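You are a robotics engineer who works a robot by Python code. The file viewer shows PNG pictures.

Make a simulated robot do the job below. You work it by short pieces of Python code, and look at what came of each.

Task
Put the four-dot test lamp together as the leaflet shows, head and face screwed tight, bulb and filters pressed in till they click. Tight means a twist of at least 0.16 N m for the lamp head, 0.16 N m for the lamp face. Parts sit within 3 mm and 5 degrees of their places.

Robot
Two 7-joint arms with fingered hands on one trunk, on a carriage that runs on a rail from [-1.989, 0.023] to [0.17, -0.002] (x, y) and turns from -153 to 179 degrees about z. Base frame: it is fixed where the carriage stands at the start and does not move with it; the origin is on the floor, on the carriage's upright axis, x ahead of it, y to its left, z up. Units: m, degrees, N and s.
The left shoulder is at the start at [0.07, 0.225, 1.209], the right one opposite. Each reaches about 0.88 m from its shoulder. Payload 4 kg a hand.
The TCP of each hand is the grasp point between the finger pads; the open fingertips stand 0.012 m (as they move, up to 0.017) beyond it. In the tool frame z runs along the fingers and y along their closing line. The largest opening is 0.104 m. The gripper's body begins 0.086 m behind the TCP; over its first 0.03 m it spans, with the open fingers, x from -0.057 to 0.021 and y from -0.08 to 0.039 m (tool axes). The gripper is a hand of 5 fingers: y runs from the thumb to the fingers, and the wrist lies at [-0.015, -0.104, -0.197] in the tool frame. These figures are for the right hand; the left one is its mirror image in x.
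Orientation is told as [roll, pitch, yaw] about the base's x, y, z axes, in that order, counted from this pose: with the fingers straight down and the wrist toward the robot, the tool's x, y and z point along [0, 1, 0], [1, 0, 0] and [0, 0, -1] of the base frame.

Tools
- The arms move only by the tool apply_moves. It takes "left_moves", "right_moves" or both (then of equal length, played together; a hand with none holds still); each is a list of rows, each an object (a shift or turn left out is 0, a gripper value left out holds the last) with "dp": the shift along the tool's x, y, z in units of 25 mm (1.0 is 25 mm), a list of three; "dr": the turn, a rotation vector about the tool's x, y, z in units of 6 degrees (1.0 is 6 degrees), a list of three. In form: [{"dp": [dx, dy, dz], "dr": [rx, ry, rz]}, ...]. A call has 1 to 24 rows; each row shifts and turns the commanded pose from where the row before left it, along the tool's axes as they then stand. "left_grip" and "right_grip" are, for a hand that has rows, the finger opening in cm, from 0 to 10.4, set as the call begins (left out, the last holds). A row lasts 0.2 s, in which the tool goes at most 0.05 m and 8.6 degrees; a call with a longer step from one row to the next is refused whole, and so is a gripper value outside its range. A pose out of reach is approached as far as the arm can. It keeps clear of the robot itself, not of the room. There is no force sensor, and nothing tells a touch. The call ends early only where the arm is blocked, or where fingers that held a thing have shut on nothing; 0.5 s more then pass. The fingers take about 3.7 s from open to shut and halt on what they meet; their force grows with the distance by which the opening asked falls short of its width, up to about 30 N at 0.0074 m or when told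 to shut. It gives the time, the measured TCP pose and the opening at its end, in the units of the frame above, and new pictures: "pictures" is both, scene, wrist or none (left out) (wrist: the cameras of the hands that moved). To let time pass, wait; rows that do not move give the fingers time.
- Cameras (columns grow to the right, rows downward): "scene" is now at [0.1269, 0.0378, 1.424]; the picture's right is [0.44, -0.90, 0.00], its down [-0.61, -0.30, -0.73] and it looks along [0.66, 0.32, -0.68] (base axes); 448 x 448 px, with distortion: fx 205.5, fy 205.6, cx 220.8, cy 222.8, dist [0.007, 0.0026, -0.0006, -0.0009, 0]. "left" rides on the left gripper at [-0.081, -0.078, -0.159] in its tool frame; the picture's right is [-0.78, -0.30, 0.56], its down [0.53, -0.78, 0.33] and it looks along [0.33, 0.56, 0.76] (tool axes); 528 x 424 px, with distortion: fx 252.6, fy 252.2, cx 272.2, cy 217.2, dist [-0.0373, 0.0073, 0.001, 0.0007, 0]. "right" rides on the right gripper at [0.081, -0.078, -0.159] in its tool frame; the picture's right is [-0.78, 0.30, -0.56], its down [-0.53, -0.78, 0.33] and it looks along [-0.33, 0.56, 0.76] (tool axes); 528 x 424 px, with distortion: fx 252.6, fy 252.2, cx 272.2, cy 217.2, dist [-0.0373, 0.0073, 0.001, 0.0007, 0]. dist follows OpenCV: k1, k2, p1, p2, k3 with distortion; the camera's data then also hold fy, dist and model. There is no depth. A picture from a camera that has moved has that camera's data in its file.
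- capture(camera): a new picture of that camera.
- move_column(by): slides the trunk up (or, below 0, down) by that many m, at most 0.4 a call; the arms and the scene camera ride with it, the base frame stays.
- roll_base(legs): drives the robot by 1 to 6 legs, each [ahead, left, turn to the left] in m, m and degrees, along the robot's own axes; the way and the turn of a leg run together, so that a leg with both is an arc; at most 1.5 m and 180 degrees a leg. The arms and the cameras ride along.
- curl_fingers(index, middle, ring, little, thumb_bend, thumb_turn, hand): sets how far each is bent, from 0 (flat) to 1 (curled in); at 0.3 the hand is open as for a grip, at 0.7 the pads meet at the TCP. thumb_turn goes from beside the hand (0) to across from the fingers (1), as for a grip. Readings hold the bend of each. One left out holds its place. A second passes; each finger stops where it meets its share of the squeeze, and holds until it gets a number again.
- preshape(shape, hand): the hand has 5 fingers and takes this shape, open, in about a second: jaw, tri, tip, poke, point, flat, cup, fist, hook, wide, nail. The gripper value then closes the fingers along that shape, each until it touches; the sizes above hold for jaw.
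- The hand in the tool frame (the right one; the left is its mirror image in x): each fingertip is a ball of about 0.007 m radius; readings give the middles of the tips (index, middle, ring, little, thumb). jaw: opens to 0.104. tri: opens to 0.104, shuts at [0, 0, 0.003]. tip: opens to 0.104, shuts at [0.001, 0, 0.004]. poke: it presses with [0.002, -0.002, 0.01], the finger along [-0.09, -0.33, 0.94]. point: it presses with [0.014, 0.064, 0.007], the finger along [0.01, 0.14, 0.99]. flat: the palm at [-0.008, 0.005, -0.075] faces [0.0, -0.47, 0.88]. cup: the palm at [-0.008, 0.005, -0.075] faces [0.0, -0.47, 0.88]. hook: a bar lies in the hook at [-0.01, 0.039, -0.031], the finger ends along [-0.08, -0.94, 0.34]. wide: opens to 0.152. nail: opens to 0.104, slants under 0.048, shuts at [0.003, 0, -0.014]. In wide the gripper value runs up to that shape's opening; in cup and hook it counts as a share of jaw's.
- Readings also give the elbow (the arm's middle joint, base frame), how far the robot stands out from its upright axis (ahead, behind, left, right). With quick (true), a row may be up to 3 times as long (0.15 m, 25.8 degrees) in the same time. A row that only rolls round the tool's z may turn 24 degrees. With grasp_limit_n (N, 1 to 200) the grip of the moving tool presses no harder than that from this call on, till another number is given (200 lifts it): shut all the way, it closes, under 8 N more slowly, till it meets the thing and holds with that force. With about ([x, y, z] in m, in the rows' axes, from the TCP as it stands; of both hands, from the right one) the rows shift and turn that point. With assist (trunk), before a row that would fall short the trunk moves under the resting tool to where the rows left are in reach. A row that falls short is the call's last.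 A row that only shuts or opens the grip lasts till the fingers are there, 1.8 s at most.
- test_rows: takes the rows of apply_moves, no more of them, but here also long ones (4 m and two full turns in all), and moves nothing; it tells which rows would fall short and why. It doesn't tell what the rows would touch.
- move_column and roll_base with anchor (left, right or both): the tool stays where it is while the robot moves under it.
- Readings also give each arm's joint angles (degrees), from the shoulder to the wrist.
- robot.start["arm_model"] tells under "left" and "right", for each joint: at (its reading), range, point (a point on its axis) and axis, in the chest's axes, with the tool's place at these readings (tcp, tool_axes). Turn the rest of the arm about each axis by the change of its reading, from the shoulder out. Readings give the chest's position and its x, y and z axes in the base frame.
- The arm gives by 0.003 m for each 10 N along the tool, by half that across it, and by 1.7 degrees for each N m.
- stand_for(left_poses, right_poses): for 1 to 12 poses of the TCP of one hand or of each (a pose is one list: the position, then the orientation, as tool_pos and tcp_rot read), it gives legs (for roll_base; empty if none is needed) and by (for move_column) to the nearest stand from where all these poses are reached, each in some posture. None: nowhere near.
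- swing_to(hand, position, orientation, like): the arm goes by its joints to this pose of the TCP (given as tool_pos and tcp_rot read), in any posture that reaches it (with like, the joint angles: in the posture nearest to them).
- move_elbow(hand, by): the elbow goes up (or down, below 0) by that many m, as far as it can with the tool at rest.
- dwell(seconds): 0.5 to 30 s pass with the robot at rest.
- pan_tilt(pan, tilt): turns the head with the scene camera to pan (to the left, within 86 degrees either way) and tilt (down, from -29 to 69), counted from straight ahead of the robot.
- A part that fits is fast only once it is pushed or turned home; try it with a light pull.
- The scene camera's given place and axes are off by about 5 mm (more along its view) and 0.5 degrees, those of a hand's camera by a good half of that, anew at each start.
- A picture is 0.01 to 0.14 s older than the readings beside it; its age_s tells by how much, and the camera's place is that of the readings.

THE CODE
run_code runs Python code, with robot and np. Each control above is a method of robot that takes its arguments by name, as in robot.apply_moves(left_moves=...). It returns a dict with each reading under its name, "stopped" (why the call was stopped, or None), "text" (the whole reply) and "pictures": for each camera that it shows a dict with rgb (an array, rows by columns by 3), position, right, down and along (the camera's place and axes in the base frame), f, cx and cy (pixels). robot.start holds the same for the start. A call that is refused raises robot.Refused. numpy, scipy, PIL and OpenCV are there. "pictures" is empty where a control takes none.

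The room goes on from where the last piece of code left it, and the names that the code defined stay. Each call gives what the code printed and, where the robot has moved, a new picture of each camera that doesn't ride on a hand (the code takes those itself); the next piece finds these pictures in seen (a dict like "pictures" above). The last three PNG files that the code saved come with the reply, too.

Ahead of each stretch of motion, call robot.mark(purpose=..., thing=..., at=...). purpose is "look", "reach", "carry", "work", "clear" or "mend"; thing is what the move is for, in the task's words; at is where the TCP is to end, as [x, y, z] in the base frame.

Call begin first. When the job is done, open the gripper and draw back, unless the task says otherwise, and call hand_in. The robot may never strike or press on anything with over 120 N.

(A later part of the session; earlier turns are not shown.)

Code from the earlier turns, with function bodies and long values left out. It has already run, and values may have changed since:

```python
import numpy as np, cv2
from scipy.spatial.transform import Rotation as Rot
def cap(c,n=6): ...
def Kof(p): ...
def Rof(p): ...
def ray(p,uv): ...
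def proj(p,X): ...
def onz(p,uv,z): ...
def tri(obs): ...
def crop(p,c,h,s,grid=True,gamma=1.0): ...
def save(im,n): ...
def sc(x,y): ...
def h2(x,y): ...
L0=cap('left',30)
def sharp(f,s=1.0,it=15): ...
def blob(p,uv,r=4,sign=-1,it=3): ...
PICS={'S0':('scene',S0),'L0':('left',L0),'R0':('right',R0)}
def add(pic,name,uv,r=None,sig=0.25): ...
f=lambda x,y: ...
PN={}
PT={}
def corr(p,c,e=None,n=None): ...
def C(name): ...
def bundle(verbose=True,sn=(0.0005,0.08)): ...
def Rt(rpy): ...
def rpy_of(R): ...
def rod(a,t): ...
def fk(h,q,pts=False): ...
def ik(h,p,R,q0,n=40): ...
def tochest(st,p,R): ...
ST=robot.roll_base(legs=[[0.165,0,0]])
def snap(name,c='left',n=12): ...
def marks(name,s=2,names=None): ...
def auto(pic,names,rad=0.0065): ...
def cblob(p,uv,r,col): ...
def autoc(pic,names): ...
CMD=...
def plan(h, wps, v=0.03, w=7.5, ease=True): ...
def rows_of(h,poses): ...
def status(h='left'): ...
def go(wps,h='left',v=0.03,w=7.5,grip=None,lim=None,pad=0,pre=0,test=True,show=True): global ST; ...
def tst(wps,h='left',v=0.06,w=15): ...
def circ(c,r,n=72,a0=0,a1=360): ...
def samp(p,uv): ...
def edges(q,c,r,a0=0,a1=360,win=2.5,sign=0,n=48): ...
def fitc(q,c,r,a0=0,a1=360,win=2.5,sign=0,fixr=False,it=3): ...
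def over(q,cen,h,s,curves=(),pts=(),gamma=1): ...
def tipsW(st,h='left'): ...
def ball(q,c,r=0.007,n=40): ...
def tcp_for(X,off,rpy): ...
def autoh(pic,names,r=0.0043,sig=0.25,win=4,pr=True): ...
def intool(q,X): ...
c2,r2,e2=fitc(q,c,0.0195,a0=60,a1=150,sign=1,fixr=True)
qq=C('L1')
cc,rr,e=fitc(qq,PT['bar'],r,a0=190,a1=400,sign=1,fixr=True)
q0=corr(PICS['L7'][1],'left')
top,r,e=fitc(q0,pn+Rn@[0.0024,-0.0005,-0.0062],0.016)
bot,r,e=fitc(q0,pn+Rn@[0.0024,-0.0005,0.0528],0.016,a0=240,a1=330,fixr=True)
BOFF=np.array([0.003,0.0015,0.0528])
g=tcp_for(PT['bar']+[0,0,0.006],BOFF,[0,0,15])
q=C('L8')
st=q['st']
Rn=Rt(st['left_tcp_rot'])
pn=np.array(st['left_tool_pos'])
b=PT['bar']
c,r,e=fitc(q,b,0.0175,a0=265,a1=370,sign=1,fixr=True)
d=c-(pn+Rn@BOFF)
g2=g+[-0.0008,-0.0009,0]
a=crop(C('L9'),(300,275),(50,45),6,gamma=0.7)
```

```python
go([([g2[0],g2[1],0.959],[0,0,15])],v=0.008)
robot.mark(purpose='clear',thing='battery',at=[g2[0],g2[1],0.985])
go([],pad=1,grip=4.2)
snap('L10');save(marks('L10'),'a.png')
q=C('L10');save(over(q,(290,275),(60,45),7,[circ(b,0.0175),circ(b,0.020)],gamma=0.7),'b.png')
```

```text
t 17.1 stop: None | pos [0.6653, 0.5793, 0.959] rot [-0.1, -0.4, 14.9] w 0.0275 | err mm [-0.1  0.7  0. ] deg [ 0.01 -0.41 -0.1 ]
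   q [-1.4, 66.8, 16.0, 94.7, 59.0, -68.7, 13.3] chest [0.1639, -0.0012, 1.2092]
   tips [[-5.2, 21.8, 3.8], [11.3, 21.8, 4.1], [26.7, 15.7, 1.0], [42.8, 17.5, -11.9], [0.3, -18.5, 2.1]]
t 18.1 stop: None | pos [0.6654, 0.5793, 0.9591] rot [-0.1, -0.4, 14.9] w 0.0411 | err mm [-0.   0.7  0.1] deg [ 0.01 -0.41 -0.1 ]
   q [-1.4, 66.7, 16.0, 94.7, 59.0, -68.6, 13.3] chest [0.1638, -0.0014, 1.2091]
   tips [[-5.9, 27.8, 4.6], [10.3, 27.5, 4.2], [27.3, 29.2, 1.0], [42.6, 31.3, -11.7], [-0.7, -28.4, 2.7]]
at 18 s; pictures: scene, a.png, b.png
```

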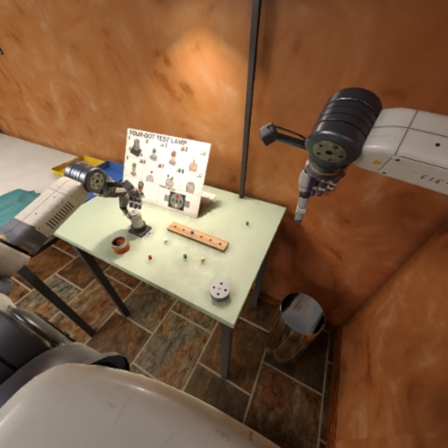

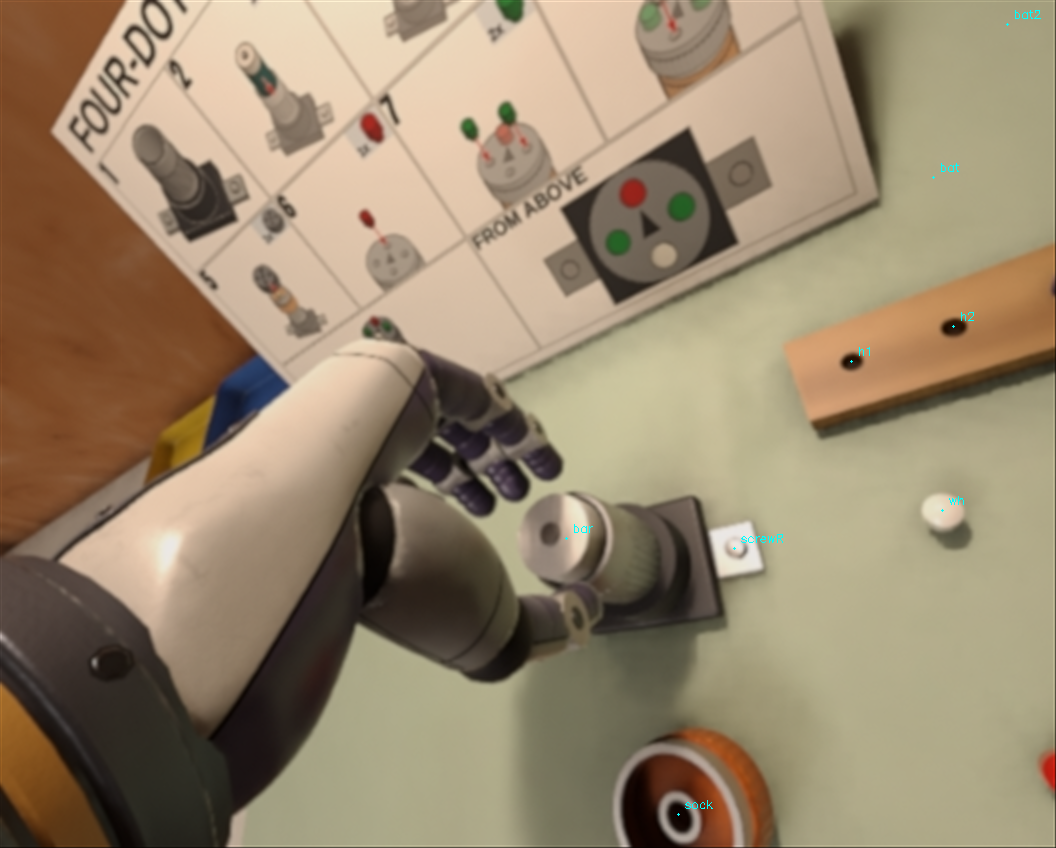

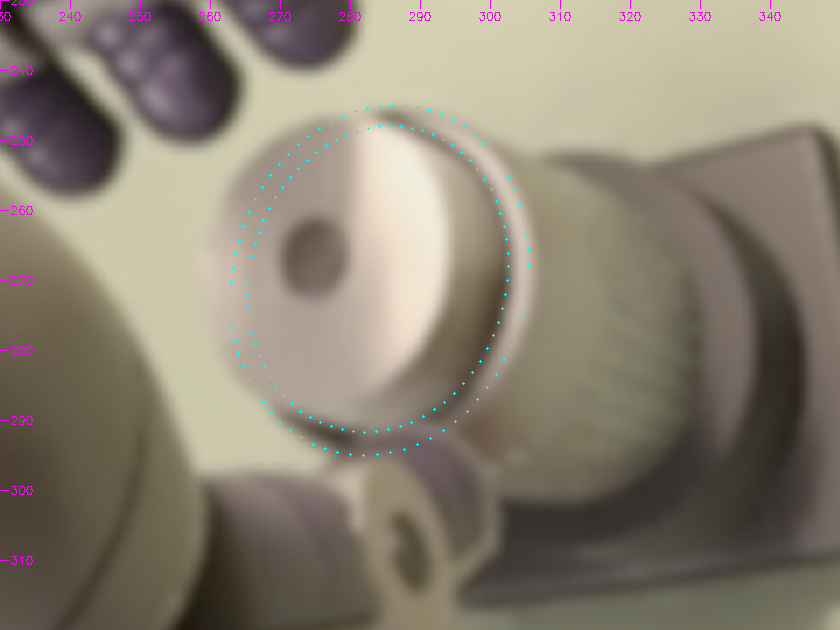

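```python
autoh('L10',['h1','h2']);q=C('L10')
c,r,e=fitc(q,PT['bar'],0.0175,a0=255,a1=370,sign=1,fixr=True);print(c,r,e); add('L10','bar',proj(q,c),None,0.5)
add('L10','screwR',(368.5,273.5),None,0.6);add('L10','wh',(471.5,256),None,0.7)
for n in ['L10','L7','L8','L9']:
    q=C(n);u=proj(q,PT['sock']);print(n,u)
    if u[1]<412:
        c,r,e=fitc(q,PT['sock']+[0,0,0],0.0045,sign=1,win=4);print(c,r,e);add(n,'sock',proj(q,c),None,0.4)
autoh('L9',['h1','h2'],pr=False)
bundle(['bar','wh','sock','h1'],sn=(0.0007,0.08))
b=PT['bar'];q=C('L10')
for z in (0.952,0.954,0.956): print(fitc(q,[b[0],b[1],z],0.0163))
save(over(C('L7'),b,35,8,[circ(b,0.0175),circ(b-[0,0,0.05],0.0175)],gamma=0.45),'a.png')
s=PT['sock']
cv=[circ(s,0.0045,24),circ(s+[0,0,0.006],0.0235),circ([s[0],s[1],0.86],0.026),circ([s[0],s[1],0.889],0.026)]
save(np.hstack([over(C(n),s,h,320/h,cv,gamma=0.7) for n,h in [('L10',50),('L0',25)]]),'b.png')
save(np.hstack([over(C(n),s,h,320/h,cv,gamma=0.7) for n,h in [('S1',16),('L7',45)]]),'c.png')
```

```text
L10 h1 [-0.1 -0. ] 4.2 0.01
L10 h2 [-0.2 -0. ] 4.23 0.01
[0.6669 0.5822 0.9442] 0.0175 0.07140946768890988
L10 [339.2443 407.0056]
[0.5649 0.575  0.8942] 0.005009463262319732 0.006243674426037384
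L7 [374.3991 414.5805]
L8 [356.0334 397.8709]
[0.5661 0.5743 0.8942] 0.005019247581512671 0.0452581459670854
L9 [350.1187 397.6961]
[0.5644 0.575  0.8942] 0.0049602829041215 0.06940113084057598
cost 32.52664523855673 208
scene [-0.8 -0.4 -9.2] [-0.59  0.21  0.03] +- [2.4 2.8 2.4] [0.21 0.17 0.16]
left [ 0.9 -0.2  3.3] [-0.07  0.25  0.04] +- [1.5 1.2 2.1] [0.11 0.11 0.12]
right [ 2.6  2.4 -0. ] [ 0.14 -0.14 -0.05] +- [1.8 1.6 2.3] [0.18 0.17 0.15]
bar [0.667  0.5826 0.9439] [1.3 1.4 3. ]
h1 [0.7356 0.462  0.8747] [1.1 1.1 2.6]
sock [0.5655 0.5746 0.8947] [1.1 1.2 2.7]
wh [0.6614 0.4538 0.8725] [1.2 1.1 3.1]
(array([0.6677, 0.5845, 0.952 ]), np.float64(0.016536897176092837), 0.0925117489175755)
(array([0.667 , 0.5832, 0.954 ]), np.float64(0.01632771423331031), 0.09045728898636803)
(array([0.6663, 0.582 , 0.956 ]), np.float64(0.01614440422448481), 0.09119516697558036)
at 18 s; pictures: a.png, b.png, c.png
```

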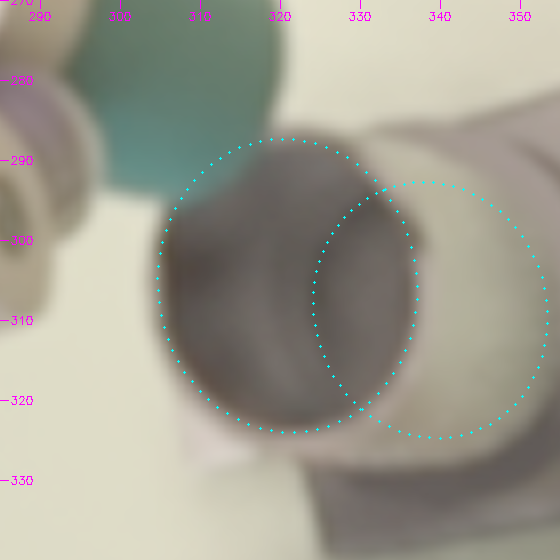

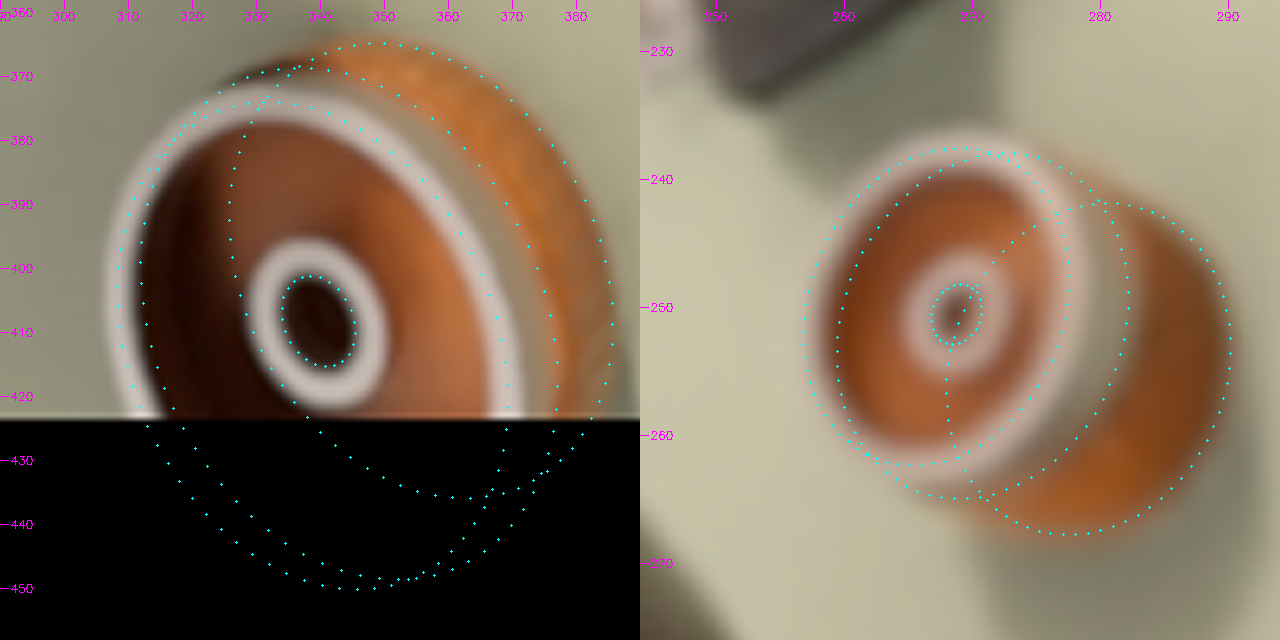

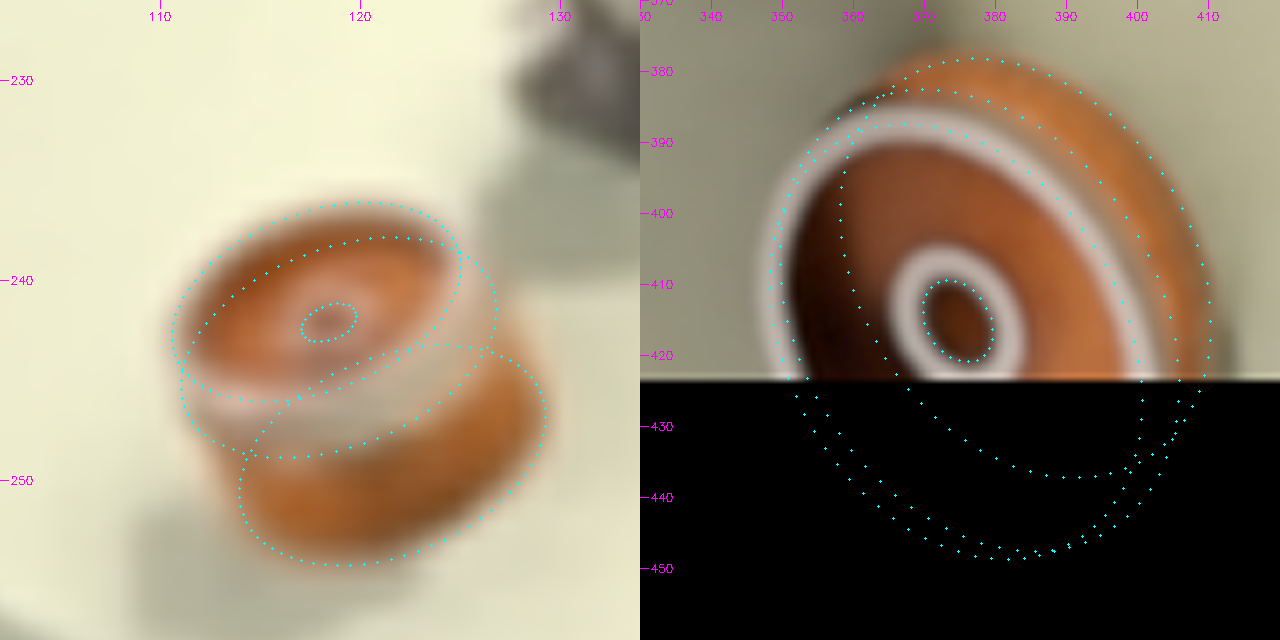

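```python
ZT=0.860
g=tcp_for([s[0],s[1],0.93],[0.003,0.001,0],[0,0,90]);print(g)
W=[([0.662,0.579,0.985],[0,0,22]),([0.60,0.575,0.982],[0,0,67]),([g[0]+0.004,g[1],0.96],[0,0,82]),(g,[0,0,90])]
tst(W+[([g[0],g[1],0.89],[0,0,90]),([0.667,0.582,1.0],[0,0,130]),([0.667,0.582,0.965],[0,0,130]),([0.667,0.582,0.965],[0,0,40]),([0.667,0.582,0.965],[0,0,-50])],v=0.2,w=20)
robot.mark(purpose='reach',thing='lamp head',at=[g[0],g[1],0.89])
go(W,grip=7.4,v=0.016,w=8)
snap('L11');save(marks('L11'),'a.png')
```

```text
[0.5685 0.5736 0.93  ]
every row is in reach
left fingertips at the last pose, as now bent (base frame): [[0.681, 0.557, 0.961], [0.694, 0.568, 0.961], [0.707, 0.577, 0.964], [0.72, 0.586, 0.977], [0.649, 0.604, 0.962]]
t 21.1 stop: None | pos [0.5689, 0.5749, 0.9281] rot [-0.3, 0.1, 90.1] w 0.0719 | err mm [ 0.4  1.3 -1.9] deg [-0.1 -0.3  0.1]
   q [-1.9, 58.8, 11.6, 110.0, 23.4, -111.1, 88.5] chest [0.1638, -0.0013, 1.2089]
   tips [[-6.1, 43.8, 3.9], [11.3, 44.6, 4.3], [28.3, 43.4, -0.4], [42.1, 42.1, -11.9], [0.2, -44.9, 2.6]]
at 21 s; pictures: scene, a.png
```

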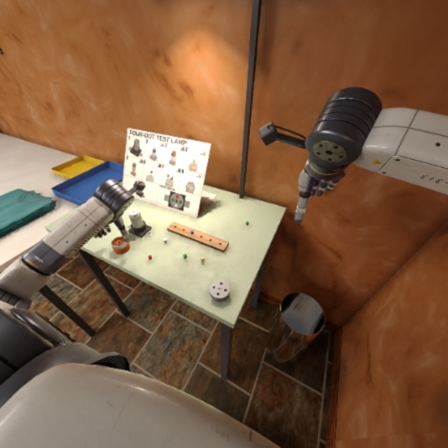

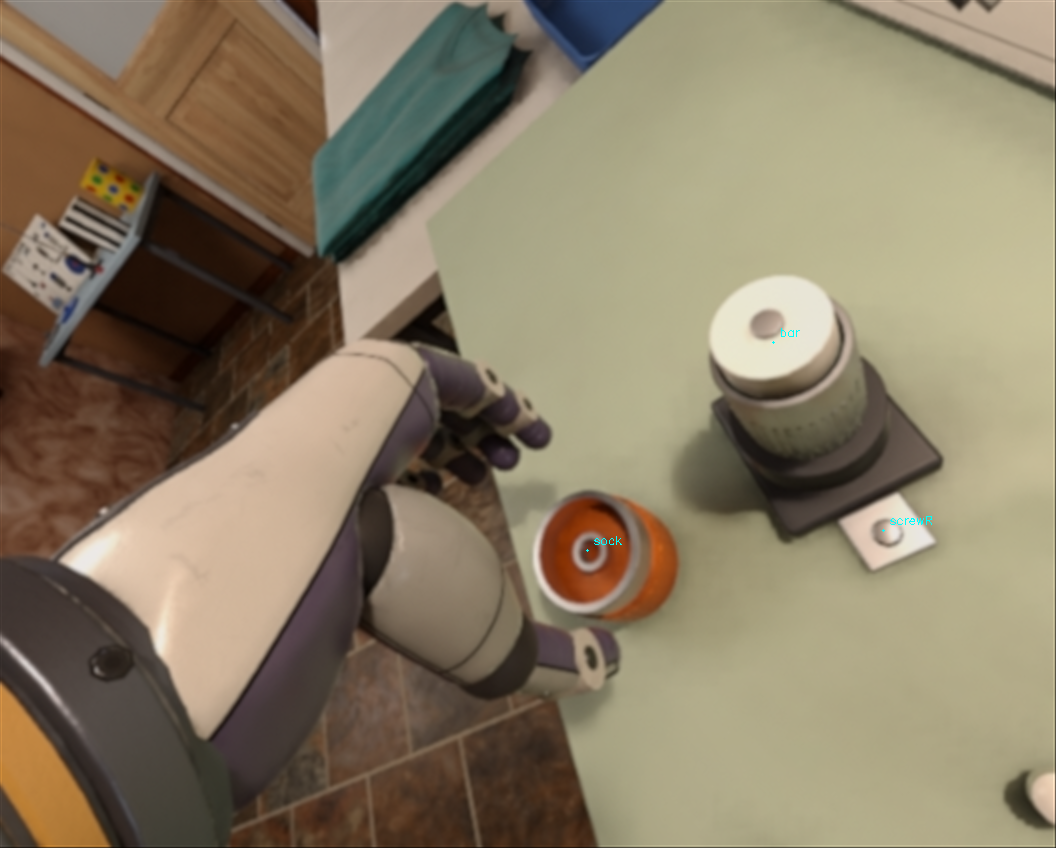

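```python
q=C('L11')
c,r,e=fitc(q,onz(q,(294.7,275.8),PT['sock'][2]),0.0085,sign=-1);print('sock',c,r,e);add('L11','sock',proj(q,c),None,0.3)
for n in ['L10','L8','L9']:
    qq=C(n);c,r,e=fitc(qq,PT['sock'],0.0085,sign=-1);print(n,c,r,e);add(n,'sock',proj(qq,c),None,0.3)
c,r,e=fitc(q,onz(q,(386,164),0.9545),0.0163,sign=-1);print('bat',c,r,e);add('L11','bat3',proj(q,c),None,0.3)
qq=C('L10');c,r,e=fitc(qq,[0.667,0.583,0.9545],0.0163);add('L10','bat3',proj(qq,c),None,0.3)
c,r,e=fitc(q,PT['bar']+[0.001,-0.001,0],0.0175,a0=190,a1=350,sign=1,win=3,fixr=True);print('bar',c,r,e);add('L11','bar',proj(q,c),None,0.4)
add('L11','screwR',(443.3,265.8),None,0.5)
bundle(['bar','bat3','screwR','wh','sock','h1'],sn=(0.0007,0.08))
s=PT['sock'];b=PT['bar'];q=C('L11')
for z in (0.899,0.901,0.903):print(fitc(q,[s[0],s[1],z],0.0215,sign=1))
cv=[circ(s,0.005,24),circ(s+[0,0,0.006],0.025),circ([s[0],s[1],0.86],0.0263),circ([s[0],s[1],0.889],0.0263),circ(b,0.0175),circ(b,0.0205)]+[ball(q,t) for t in tipsW(ST)]
save(over(q,(365,240),(115,110),5,cv,gamma=0.8),'a.png')
print(intool(corr(PICS['L11'][1],'left'),onz(corr(PICS['L11'][1],'left'),proj(q,s),s[2])))
```

```text
sock [0.566  0.574  0.8947] 0.008275279707323242 0.06133880266532511
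L10 [0.5654 0.5748 0.8947] 0.008337688503207848 0.08333168684909942
L8 [0.5656 0.5744 0.8947] 0.008314547531158997 0.07130664948499371
L9 [0.5655 0.5748 0.8947] 0.008315172152155836 0.08127247949701275
bat [0.6671 0.5819 0.9545] 0.016336889866054503 0.056917797943391996
bar [0.667  0.5811 0.9439] 0.0175 0.050819047271734724
cost 34.43383715990609 215
scene [-0.7 -0.4 -8.9] [-0.59  0.19  0.03] +- [2.3 2.8 2.4] [0.21 0.17 0.16]
left [ 1.  -0.6  3.5] [-0.07  0.23  0.03] +- [1.4 1.  1.9] [0.1  0.11 0.11]
right [2.8 2.4 0.3] [ 0.14 -0.14 -0.06] +- [1.8 1.6 2.2] [0.18 0.17 0.15]
bar [0.6674 0.5822 0.9436] [0.7 1.  2.8]
bat3 [0.6674 0.583  0.9539] [0.8 1.5 3.2]
h1 [0.736  0.4618 0.8745] [0.6 0.6 2.5]
screwR [0.6672 0.5365 0.8634] [0.7 0.7 2.8]
sock [0.5659 0.5746 0.8945] [0.7 0.6 2.6]
wh [0.6618 0.4535 0.8723] [0.8 0.7 3. ]
(array([0.5653, 0.5752, 0.899 ]), np.float64(0.02191372672361328), 0.00719520776719558)
(array([0.5662, 0.5744, 0.901 ]), np.float64(0.021678391892648148), 0.027710462636291164)
(array([0.5671, 0.5736, 0.903 ]), np.float64(0.021450818090825493), 0.028165820666732438)
[ 0.0029 -0.0005  0.0336]
at 21 s; pictures: a.png
```

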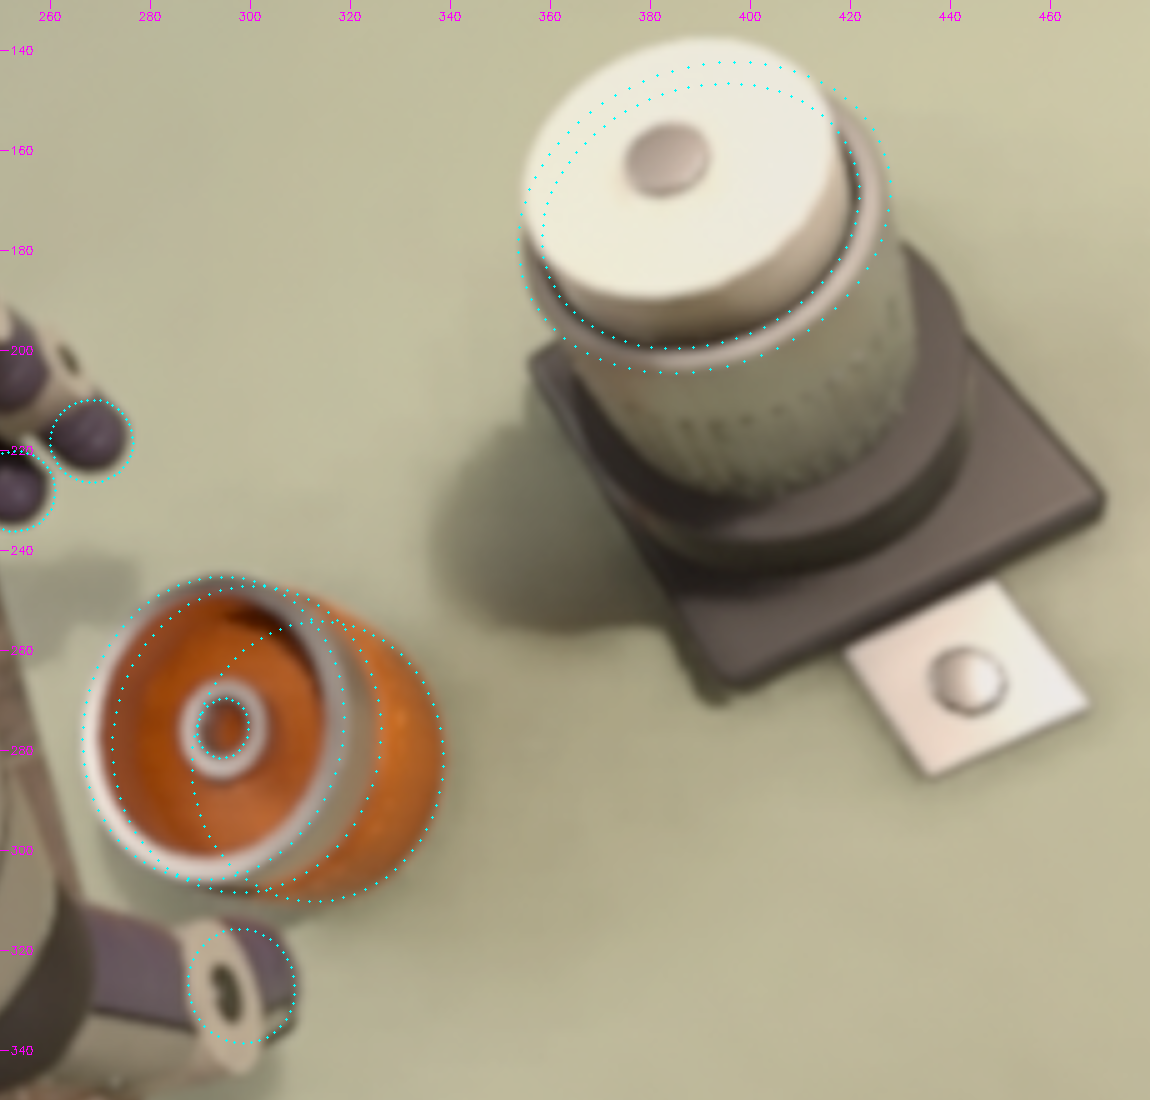

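```python
go([([g[0],g[1]-0.0012,0.8895],[0,0,90])],v=0.013,grip=6.8)
snap('L12');q=C('L12');c,r,e=fitc(q,s,0.0083,sign=-1);print(c,r,e,intool(q,c))
if np.linalg.norm(c-s)<0.003 and e<0.2:
    add('L12','sock',proj(q,c),None,0.3)
    go([],pad=1,grip=4.3,lim=12)
    snap('L13');q=C('L13');c,r,e=fitc(q,s,0.0083,sign=-1);print(c,r,e,intool(q,c))
save(np.hstack([over(C(n),(285,270),(55,60),6,cv[:4],gamma=0.8) for n in ['L12','L13'] if n in PICS]),'a.png')
```

```text
t 22.3 stop: None | pos [0.5687, 0.5743, 0.8901] rot [-0.2, 0.1, 90.1] w 0.0688 | err mm [0.2 1.9 0.6] deg [-0.1 -0.2  0.1]
   q [-3.9, 56.9, 8.7, 107.8, 21.0, -106.3, 90.6] chest [0.1637, -0.0013, 1.2088]
   tips [[-6.1, 40.7, 4.1], [11.4, 41.7, 4.7], [29.0, 42.1, 0.0], [42.6, 43.3, -12.1], [0.1, -41.5, 2.4]]
[0.5647 0.5748 0.8945] 0.008260852128869416 0.08030960694125457 [ 0.004   0.0005 -0.0044]
t 23.5 stop: None | pos [0.5688, 0.5744, 0.8905] rot [-0.2, 0.0, 90.0] w 0.0454 | err mm [0.3 2.  1. ] deg [-0.  -0.2  0. ]
   q [-3.9, 56.9, 8.7, 107.9, 21.0, -106.3, 90.6] chest [0.1637, -0.0014, 1.2088]
   tips [[-6.1, 30.7, 3.8], [10.9, 32.0, 4.1], [26.7, 25.9, 1.4], [43.3, 28.4, -11.6], [0.2, -30.5, 2.8]]
[0.564  0.5752 0.8945] 0.008279698029146826 0.06609317156837502 [ 0.0048  0.0008 -0.004 ]
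at 23 s; pictures: scene, a.png
```

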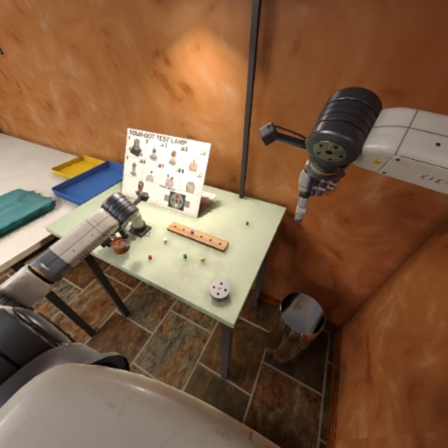

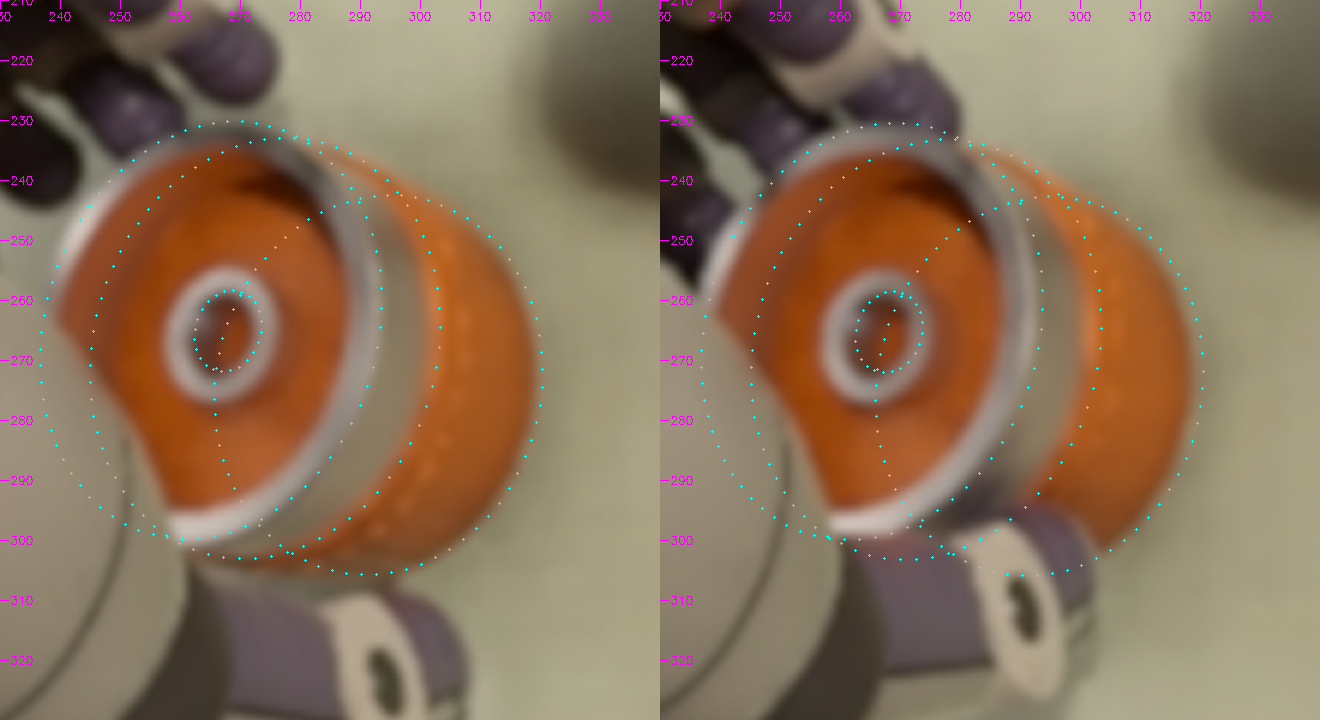

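```python
HOFF=np.array([0.0045,0.0007,0.030])
b=PT['bar']
g=tcp_for([b[0],b[1],0.962],HOFF,[0,0,125]);print(g)
p0=CMD['left'][0]
W=[([p0[0]+0.003,p0[1],0.93],[0,0,90]),([0.60,0.578,0.995],[0,0,97]),([0.65,0.582,1.004],[0,0,117]),(g,[0,0,125])]
tst(W)
robot.mark(purpose='carry',thing='lamp head',at=[g[0],g[1],0.968])
go(W,v=0.02)
snap('L14');snap('S14','scene',6);save(marks('L14'),'a.png')
print(ST['text'].split('\n')[-8:])
```

```text
[0.6715 0.5842 0.992 ]
every row is in reach
left fingertips at the last pose, as now bent (base frame): [[0.66, 0.613, 0.988], [0.645, 0.605, 0.988], [0.635, 0.591, 0.991], [0.621, 0.583, 1.004], [0.69, 0.559, 0.989]]
t 26.5 stop: None | pos [0.6715, 0.5852, 0.9921] rot [-0.4, 0.4, 124.5] w 0.0454 | err mm [0.  1.  0.1] deg [-0.1  -0.56 -0.5 ]
   q [81.4, 64.4, -80.4, 73.9, 57.3, -114.8, 127.3] chest [0.1641, -0.0012, 1.208]
   tips [[-6.1, 30.7, 3.8], [11.9, 32.2, 3.9], [26.7, 25.4, 1.0], [43.1, 26.7, -12.1], [0.2, -30.5, 2.8]]
['right_elbow: [0.5559, -0.2928, 1.3008]', "left joints allow a turn about the tool's z of: [220.0, -60.0]", 'trunk travel left (down, up): [-0.704, 0.236]', 'robot x, y, heading: [0.1635, -0.0011, 0.2]', 'stands out: [0.628, 2.375, 0.639, 0.349]', 'chest position: [0.1641, -0.0012, 1.208]', 'chest axes: [[1.0, 0.0, -0.0002], [0.0, 1.0, 0.0001], [0.0002, -0.0001, 1.0]]', 'head pan, tilt: [26.2, 42.8]']
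at 27 s; pictures: scene, a.png
```

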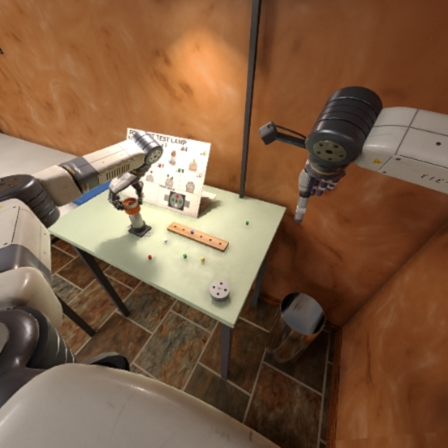

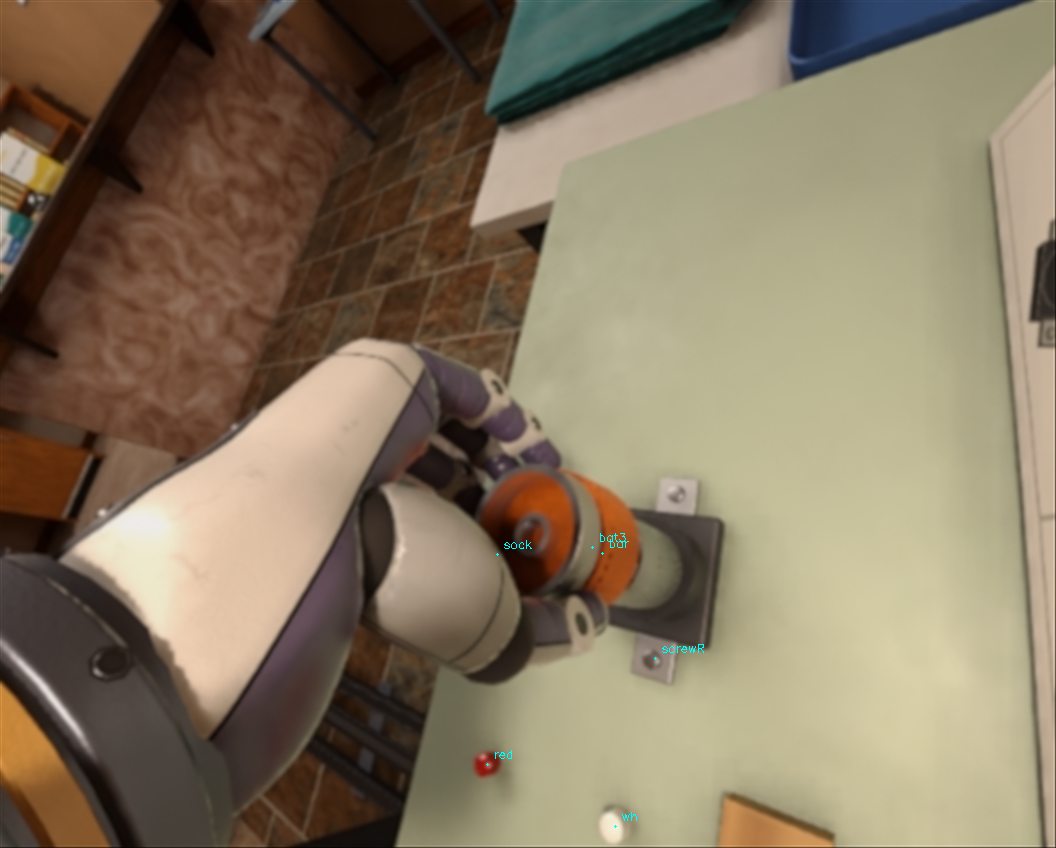

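```python
def corner(p,uv,w=4):
    g=p['rgbf'][...,2].astype(np.float32)
    return cv2.cornerSubPix(g,np.array([[uv]],np.float32),(w,w),(1,1),(3,40,1e-3)).ravel()
q=C('L11')
PT['tA']=onz(q,(436,285.5),0.862);PT['tB']=onz(q,(468.5,271),0.862)
for n in ['L7','L8','L9','L10','L11','L12','L14']:
    q=C(n)
    for t in ['tA','tB']:
        u=proj(q,PT[t]);v=corner(q,u);print(n,t,(v-u).round(1),end=' ')
    c,r,e=fitc(q,PT['screwR'],0.005,win=2.5);print((c-PT['screwR'])*1000,r,e)
q=C('L14')
c,r,e=fitc(q,np.array(ST['left_tool_pos'])+Rt(ST['left_tcp_rot'])@[0.0045,0.0007,-0.0042],0.0083,sign=-1);print(intool(q,c),r,e)
save(over(q,(320,295),(60,62),9,[circ([b[0],b[1],0.89],0.0212)],[PT['screwR'],PT['tA'],PT['tB']],gamma=0.7),'a.png')
save(crop(C('S14'),(132,212),(30,30),12),'b.png')
```

```text
L7 tA [-0.4 -0.3] L7 tB [-0.5  0.3] [ 0.5196 -0.5112  0.    ] 0.005510736471570787 0.008924380983189078
L8 tA [-0.4 -0.5] L8 tB [-0.3  0.3] [ 0.4989 -0.5718  0.    ] 0.005449347418349968 0.045493775475377626
L9 tA [-0.5 -0.6] L9 tB [-0.6  0.1] [ 0.6106 -0.3174  0.    ] 0.005493814230941358 0.0801565049481306
L10 tA [-0.4 -0.4] L10 tB [-0.6  0.2] [ 0.4616 -0.2111  0.    ] 0.005407033122560897 0.0830611717551734
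L11 tA [-0.1 -0.3] L11 tB [-1.  -0.3] [ 0.1292 -0.2118  0.    ] 0.005181252481477058 0.06253194996121011
L12 tA [-2.   0.4] L12 tB [-3.3  0.8] [-1.1063 -0.0749  0.    ] 0.00520073360541949 0.05482807499002475
L14 tA [-2.5  0.8] L14 tB [-2.8  1.4] [-0.8828  0.3676  0.    ] 0.003270735667849474 0.22998995705319156
[ 0.0072  0.0007 -0.0042] 0.008434740469733951 0.10157130749199363
at 27 s; pictures: a.png, b.png
```

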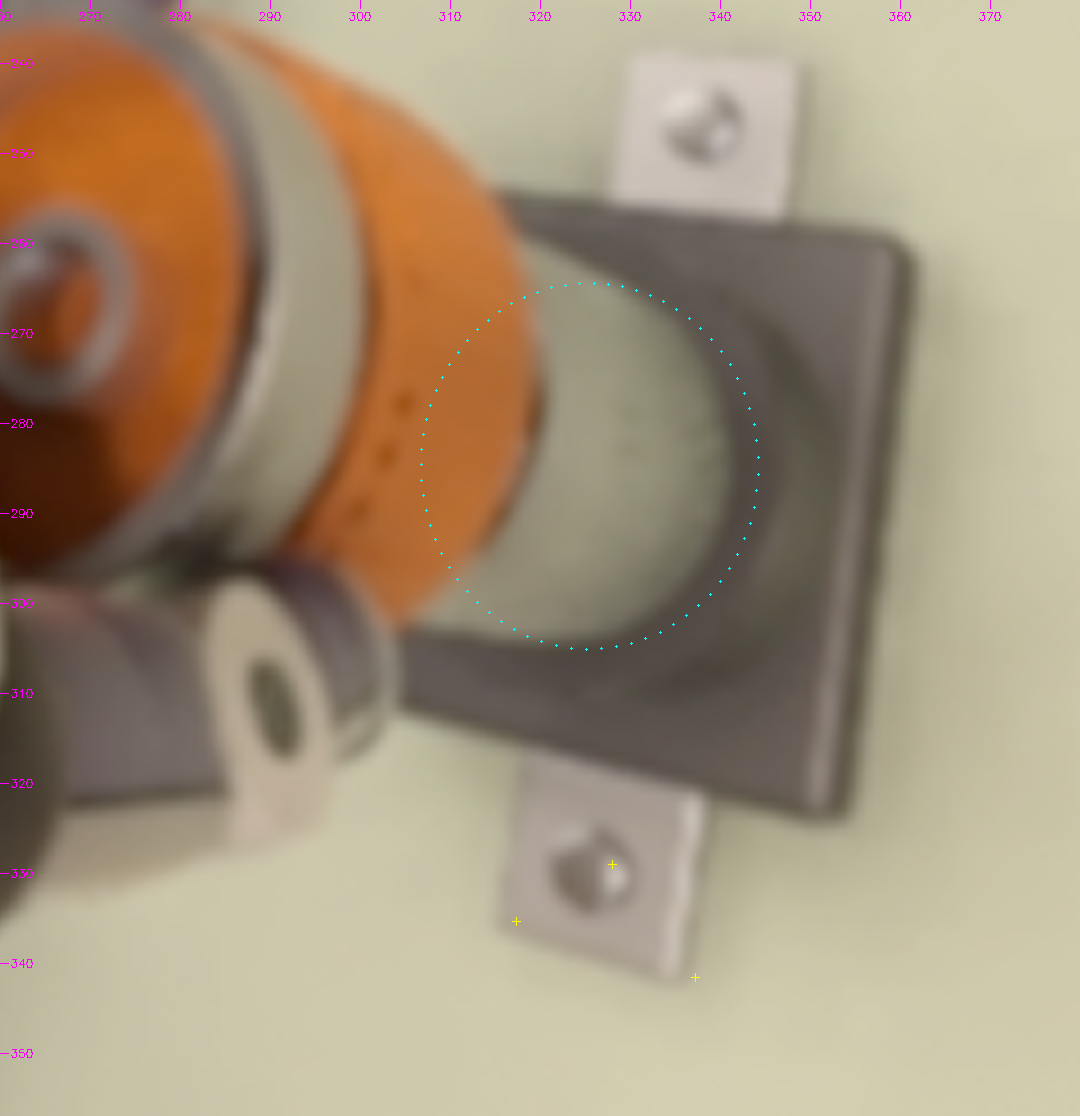

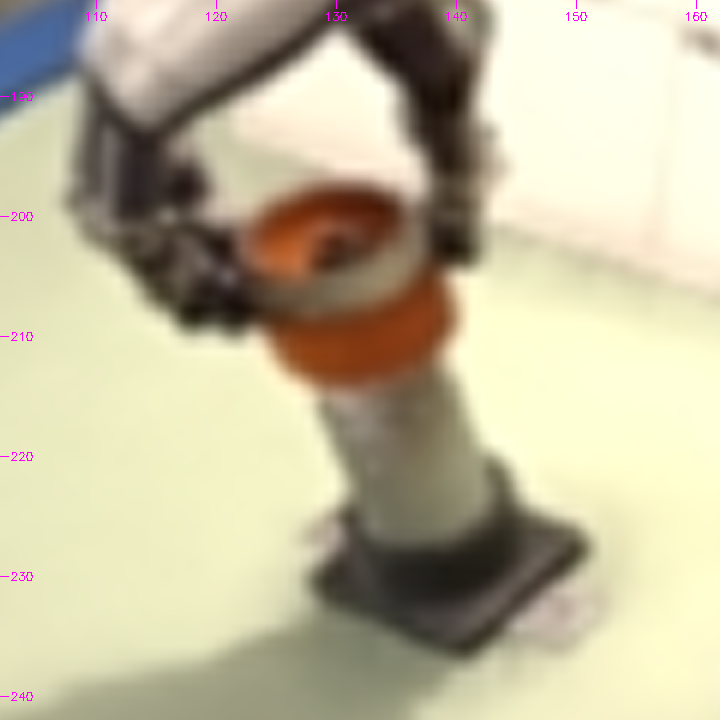

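```python
r=robot.capture(camera='left');print(r.keys());print(r['text'][:400])
for n in PICS:
    c,p=PICS[n]
    if c=='left' and 'st' in p:
        Rn=Rt(p['st']['left_tcp_rot']);print(n,intool(p,p['position']),Rn.T@p['along'],Rn.T@p['right'])
print(r['pictures']['left']['position'],PICS['L14'][1]['position'])
save(np.hstack([crop(C(n),(285,270),(55,60),6,gamma=0.8) for n in ['L13','L14']]),'a.png')
```

```text
dict_keys(['stopped', 'text', 'taken', 'pictures'])
taken
L1 [-0.081  -0.0797 -0.1604] [0.3338 0.557  0.7605] [-0.7749 -0.2971  0.5578]
L2 [-0.0815 -0.0775 -0.1599] [0.333  0.5589 0.7594] [-0.7752 -0.2963  0.558 ]
L3 [-0.0807 -0.0791 -0.1612] [0.3321 0.5586 0.7601] [-0.7761 -0.2962  0.5567]
L4 [-0.0809 -0.0772 -0.1608] [0.334  0.5562 0.761 ] [-0.7754 -0.2969  0.5573]
L5 [-0.0817 -0.078  -0.161 ] [0.3315 0.556  0.7621] [-0.7763 -0.2984  0.5553]
L6 [-0.0812 -0.0799 -0.1593] [0.3327 0.5567 0.7611] [-0.7752 -0.298   0.5571]
L7 [-0.081  -0.0774 -0.1597] [0.3339 0.5548 0.762 ] [-0.7759 -0.2971  0.5564]
L8 [-0.0816 -0.0783 -0.1593] [0.333  0.5567 0.7611] [-0.7761 -0.2966  0.5565]
L9 [-0.0822 -0.0788 -0.1582] [0.3341 0.5559 0.7611] [-0.7735 -0.2997  0.5585]
L10 [-0.0808 -0.0774 -0.1603] [0.3324 0.5565 0.7613] [-0.7757 -0.2978  0.5564]
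L11 [-0.081  -0.0784 -0.1595] [0.3325 0.5566 0.7614] [-0.7765 -0.2966  0.556 ]
L12 [-0.0809 -0.0792 -0.1583] [0.3325 0.5568 0.7612] [-0.7754 -0.2979  0.5566]
L13 [-0.081  -0.079  -0.1583] [0.3331 0.5556 0.7617] [-0.7762 -0.2971  0.5561]
L14 [-0.0799 -0.0793 -0.1596] [0.3361 0.5555 0.7605] [-0.7765 -0.2936  0.5576]
[0.7807 0.5654 1.1528] [0.7807 0.5654 1.1528]
at 27 s; pictures: a.png
```

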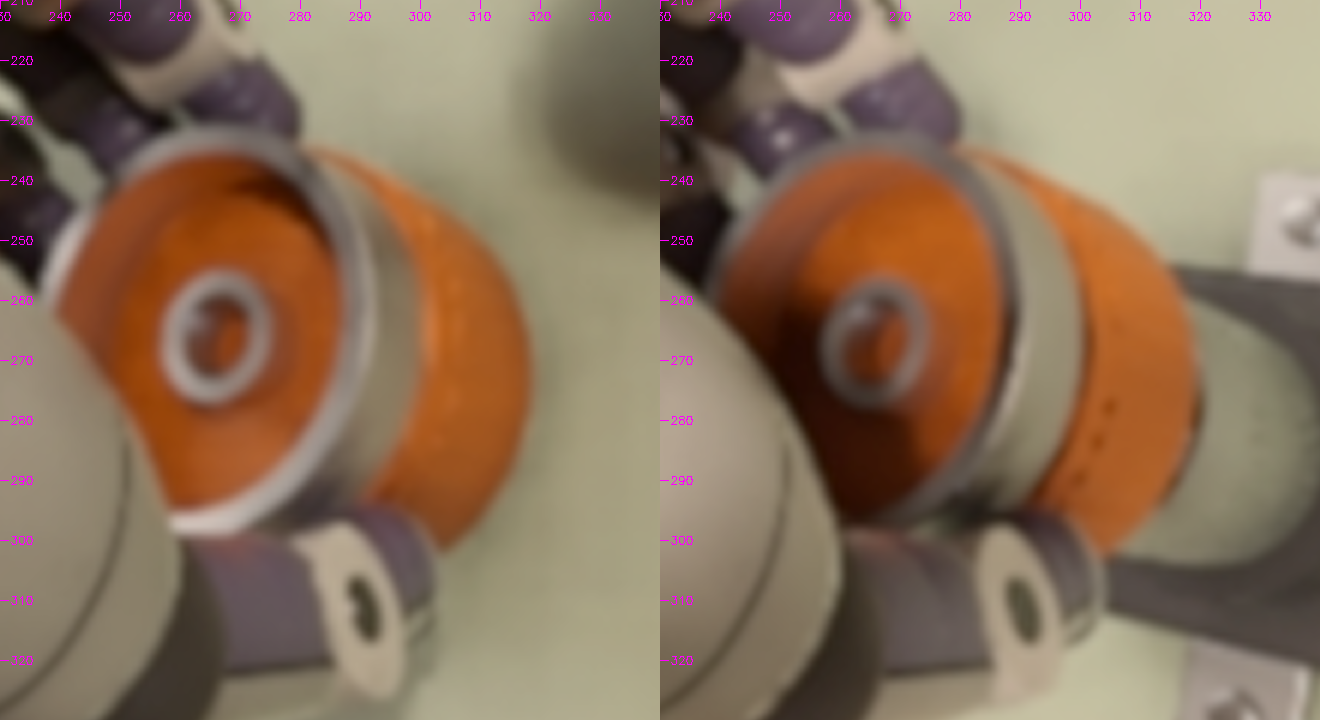

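```python
def update_ct():
    global CT
    ps=[];Rs=[]
    for n,(c,p) in PICS.items():
        if c=='left' and 'st' in p:
            if 'raw' not in p: p['raw']=(p['position'].copy(),Rof(p).copy())
            Rn=Rt(p['st']['left_tcp_rot']); ps.append((p['raw'][0]-p['st']['left_tool_pos'])@Rn); Rs.append(p['raw'][1]@Rn)
    CT=(np.mean(ps,0),Rot.from_matrix(np.array(Rs)).mean().as_matrix())
def fuse(p):
    if 'raw' not in p: p['raw']=(p['position'].copy(),Rof(p).copy())
    Rn=Rt(p['st']['left_tcp_rot'])
    p['position']=(p['raw'][0]+p['st']['left_tool_pos']+Rn@CT[0])/2
    p['right'],p['down'],p['along']=Rot.from_matrix(np.array([p['raw'][1],CT[1]@Rn.T])).mean().as_matrix()
L0['st']=robot.start
update_ct();print(CT)
for n,(c,p) in PICS.items():
    if c=='left': fuse(p)
def snap(name,c='left',n=12):
    p=cap(c,n); PICS[name]=(c,p); p['st']=ST; p['cmd']=(CMD['left'][0].copy(),CMD['left'][1].copy())
    if c=='left': fuse(p)
    return p
def TC(name):
    p=dict(PICS[name][1]); p['position']=CT[0]; p['right'],p['down'],p['along']=CT[1]; return corr(p,'left')
def toolpose(name):
    q=C(name);t=TC(name); R=Rof(q).T@Rof(t); return q['position']-R@t['position'],R
for n in ['L7','L8','L9','L10','L11','L12','L14']:
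    q=C(n)
    for t in ['tA','tB']: add(n,t,corner(q,proj(q,PT[t])),None,0.6)
    if n!='L14':
        c,r,e=fitc(q,PT['screwR'],0.0053,win=2.5); add(n,'screwR',proj(q,c),None,0.35)
add('L14','screwR',(325.7,329.7),None,0.5)
q=C('L12');c,r,e=fitc(q,PT['bat3'],0.0163,sign=-1,win=5);print(c,r,e);add('L12','bat3',proj(q,c),None,0.4)
c,r,e=fitc(q,PT['bar'],0.0175,a0=190,a1=350,sign=1,win=3,fixr=True);print('bar',c,r,e);add('L12','bar',proj(q,c),None,0.5)
add('L14','wh',(306.5,412.7),None,1);autoc('L14',['red'])
bundle(['bar','bat3','screwR','wh','sock','h1','tA','tB'],sn=(0.0004,0.06))
for n in ['L13','L14']:
    t=TC(n);c,r,e=fitc(t,[0.0045,0.0007,-0.0042],0.0083,sign=-1);print(n,c,r,e)
    c2,r,e=fitc(t,[0.0045,0.0007,0.030],0.0263,a0=160,a1=290,fixr=True);print(n,c2,r,e)
pn,Rn=toolpose('L14');print(pn,rpy_of(Rn),pn+Rn@[c[0],c[1],0.03]-PT['bar'])
```

```text
(array([-0.081 , -0.0786, -0.1596]), array([[-0.7757, -0.2971,  0.5568],
       [ 0.536 , -0.7758,  0.3328],
       [ 0.3331,  0.5566,  0.7611]]))
[0.6665 0.5841 0.9539] 0.01660598758538904 0.06240108266326004
bar [0.6662 0.5823 0.9436] 0.0175 0.053371672123363884
cost 44.20728969262323 255
scene [-1.1 -0.7 -8.5] [-0.55  0.2   0.03] +- [2.2 2.8 2.2] [0.2  0.16 0.14]
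left [ 1.1 -0.9  3.2] [ 0.02  0.23 -0.01] +- [1.3 0.9 1.9] [0.07 0.08 0.09]
right [2.7 2.5 0.2] [ 0.18 -0.12 -0.06] +- [1.7 1.5 2.1] [0.18 0.16 0.14]
bar [0.667  0.5823 0.9432] [0.4 0.7 2.6]
bat3 [0.6668 0.5822 0.9551] [0.4 0.8 2.6]
h1 [0.7354 0.4617 0.8747] [0.3 0.3 2.4]
screwR [0.6667 0.5359 0.865 ] [0.3 0.3 2.6]
sock [0.5654 0.5744 0.8952] [0.4 0.4 2.5]
tA [0.6548 0.5263 0.8653] [0.3 0.3 2.8]
tB [0.6775 0.5263 0.8651] [0.4 0.4 2.8]
wh [0.6613 0.4535 0.8724] [0.4 0.4 2.7]
L13 [ 0.0054  0.002  -0.0042] 0.008373746500354488 0.08476242907239186
L13 [0.0048 0.0012 0.03  ] 0.0263 0.11818193243870531
L14 [ 0.0055  0.0016 -0.0042] 0.008476364736159097 0.0893888622048781
L14 [ 0.0036 -0.0003  0.03  ] 0.0263 0.398156176491716
[0.6713 0.5844 0.9921] [ -0.3919   0.393  124.629 ] [-0.0008  0.0002  0.0188]
at 27 s; pictures: none, as the robot has not moved
```

```python
HOFF=np.array([0.005,0.0013,0.030])
def headin(n,z=-0.0042):
    t=TC(n);c,r,e=fitc(t,[0.005,0.0013,z],0.0083,sign=-1,win=3)
    c2,r2,e2=fitc(t,c+[0,0,-0.006],0.0217,a0=100,a1=340,sign=1); print(n,'socket in tool',(c*1000).round(2),round(r*1000,2),round(e,2),'ring',(c2*1000).round(2),round(r2*1000,2),round(e2,2))
def fkw(st):
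    p,R=fk('left',st['left_joint angles']); A=np.array(st['chest axes']).T
    return p+[0.1638,-0.0013,1.209],rpy_of(R)
p0=CMD['left'][0].copy();print(fkw(ST))
go([(p0+[0.0006,-0.0002,-0.021],[0,0,125])],v=0.005)
print(fkw(ST))
snap('L15');headin('L14');headin('L15')
save(np.hstack([crop(C(n),(300,280),(65,60),5,gamma=0.8) for n in ['L14','L15']]),'a.png')
```

```text
(array([0.6708, 0.5849, 0.9927]), array([ -0.3927,   0.3281, 124.6053]))
t 28.1 stop: None | pos [0.6731, 0.5854, 0.97] rot [-0.4, 0.3, 124.5] w 0.045 | err mm [ 1.   1.4 -1. ] deg [-0.02 -0.5  -0.5 ]
   q [78.9, 63.9, -80.5, 73.0, 57.2, -112.4, 128.2] chest [0.1637, -0.0011, 1.208]
   tips [[-6.1, 30.7, 3.8], [11.9, 32.2, 3.9], [28.0, 25.0, 1.4], [43.1, 26.7, -12.1], [0.2, -30.5, 2.8]]
(array([0.6719, 0.5859, 0.9704]), array([ -0.3219,   0.234 , 124.5795]))
L14 socket in tool [ 5.51  1.55 -4.2 ] 8.48 0.09 ring [  7.56   1.6  -10.2 ] 22.31 0.22
L15 socket in tool [ 5.74  1.17 -4.2 ] 8.55 0.07 ring [  5.98   0.61 -10.2 ] 21.57 0.28
at 28 s; pictures: scene, a.png
```

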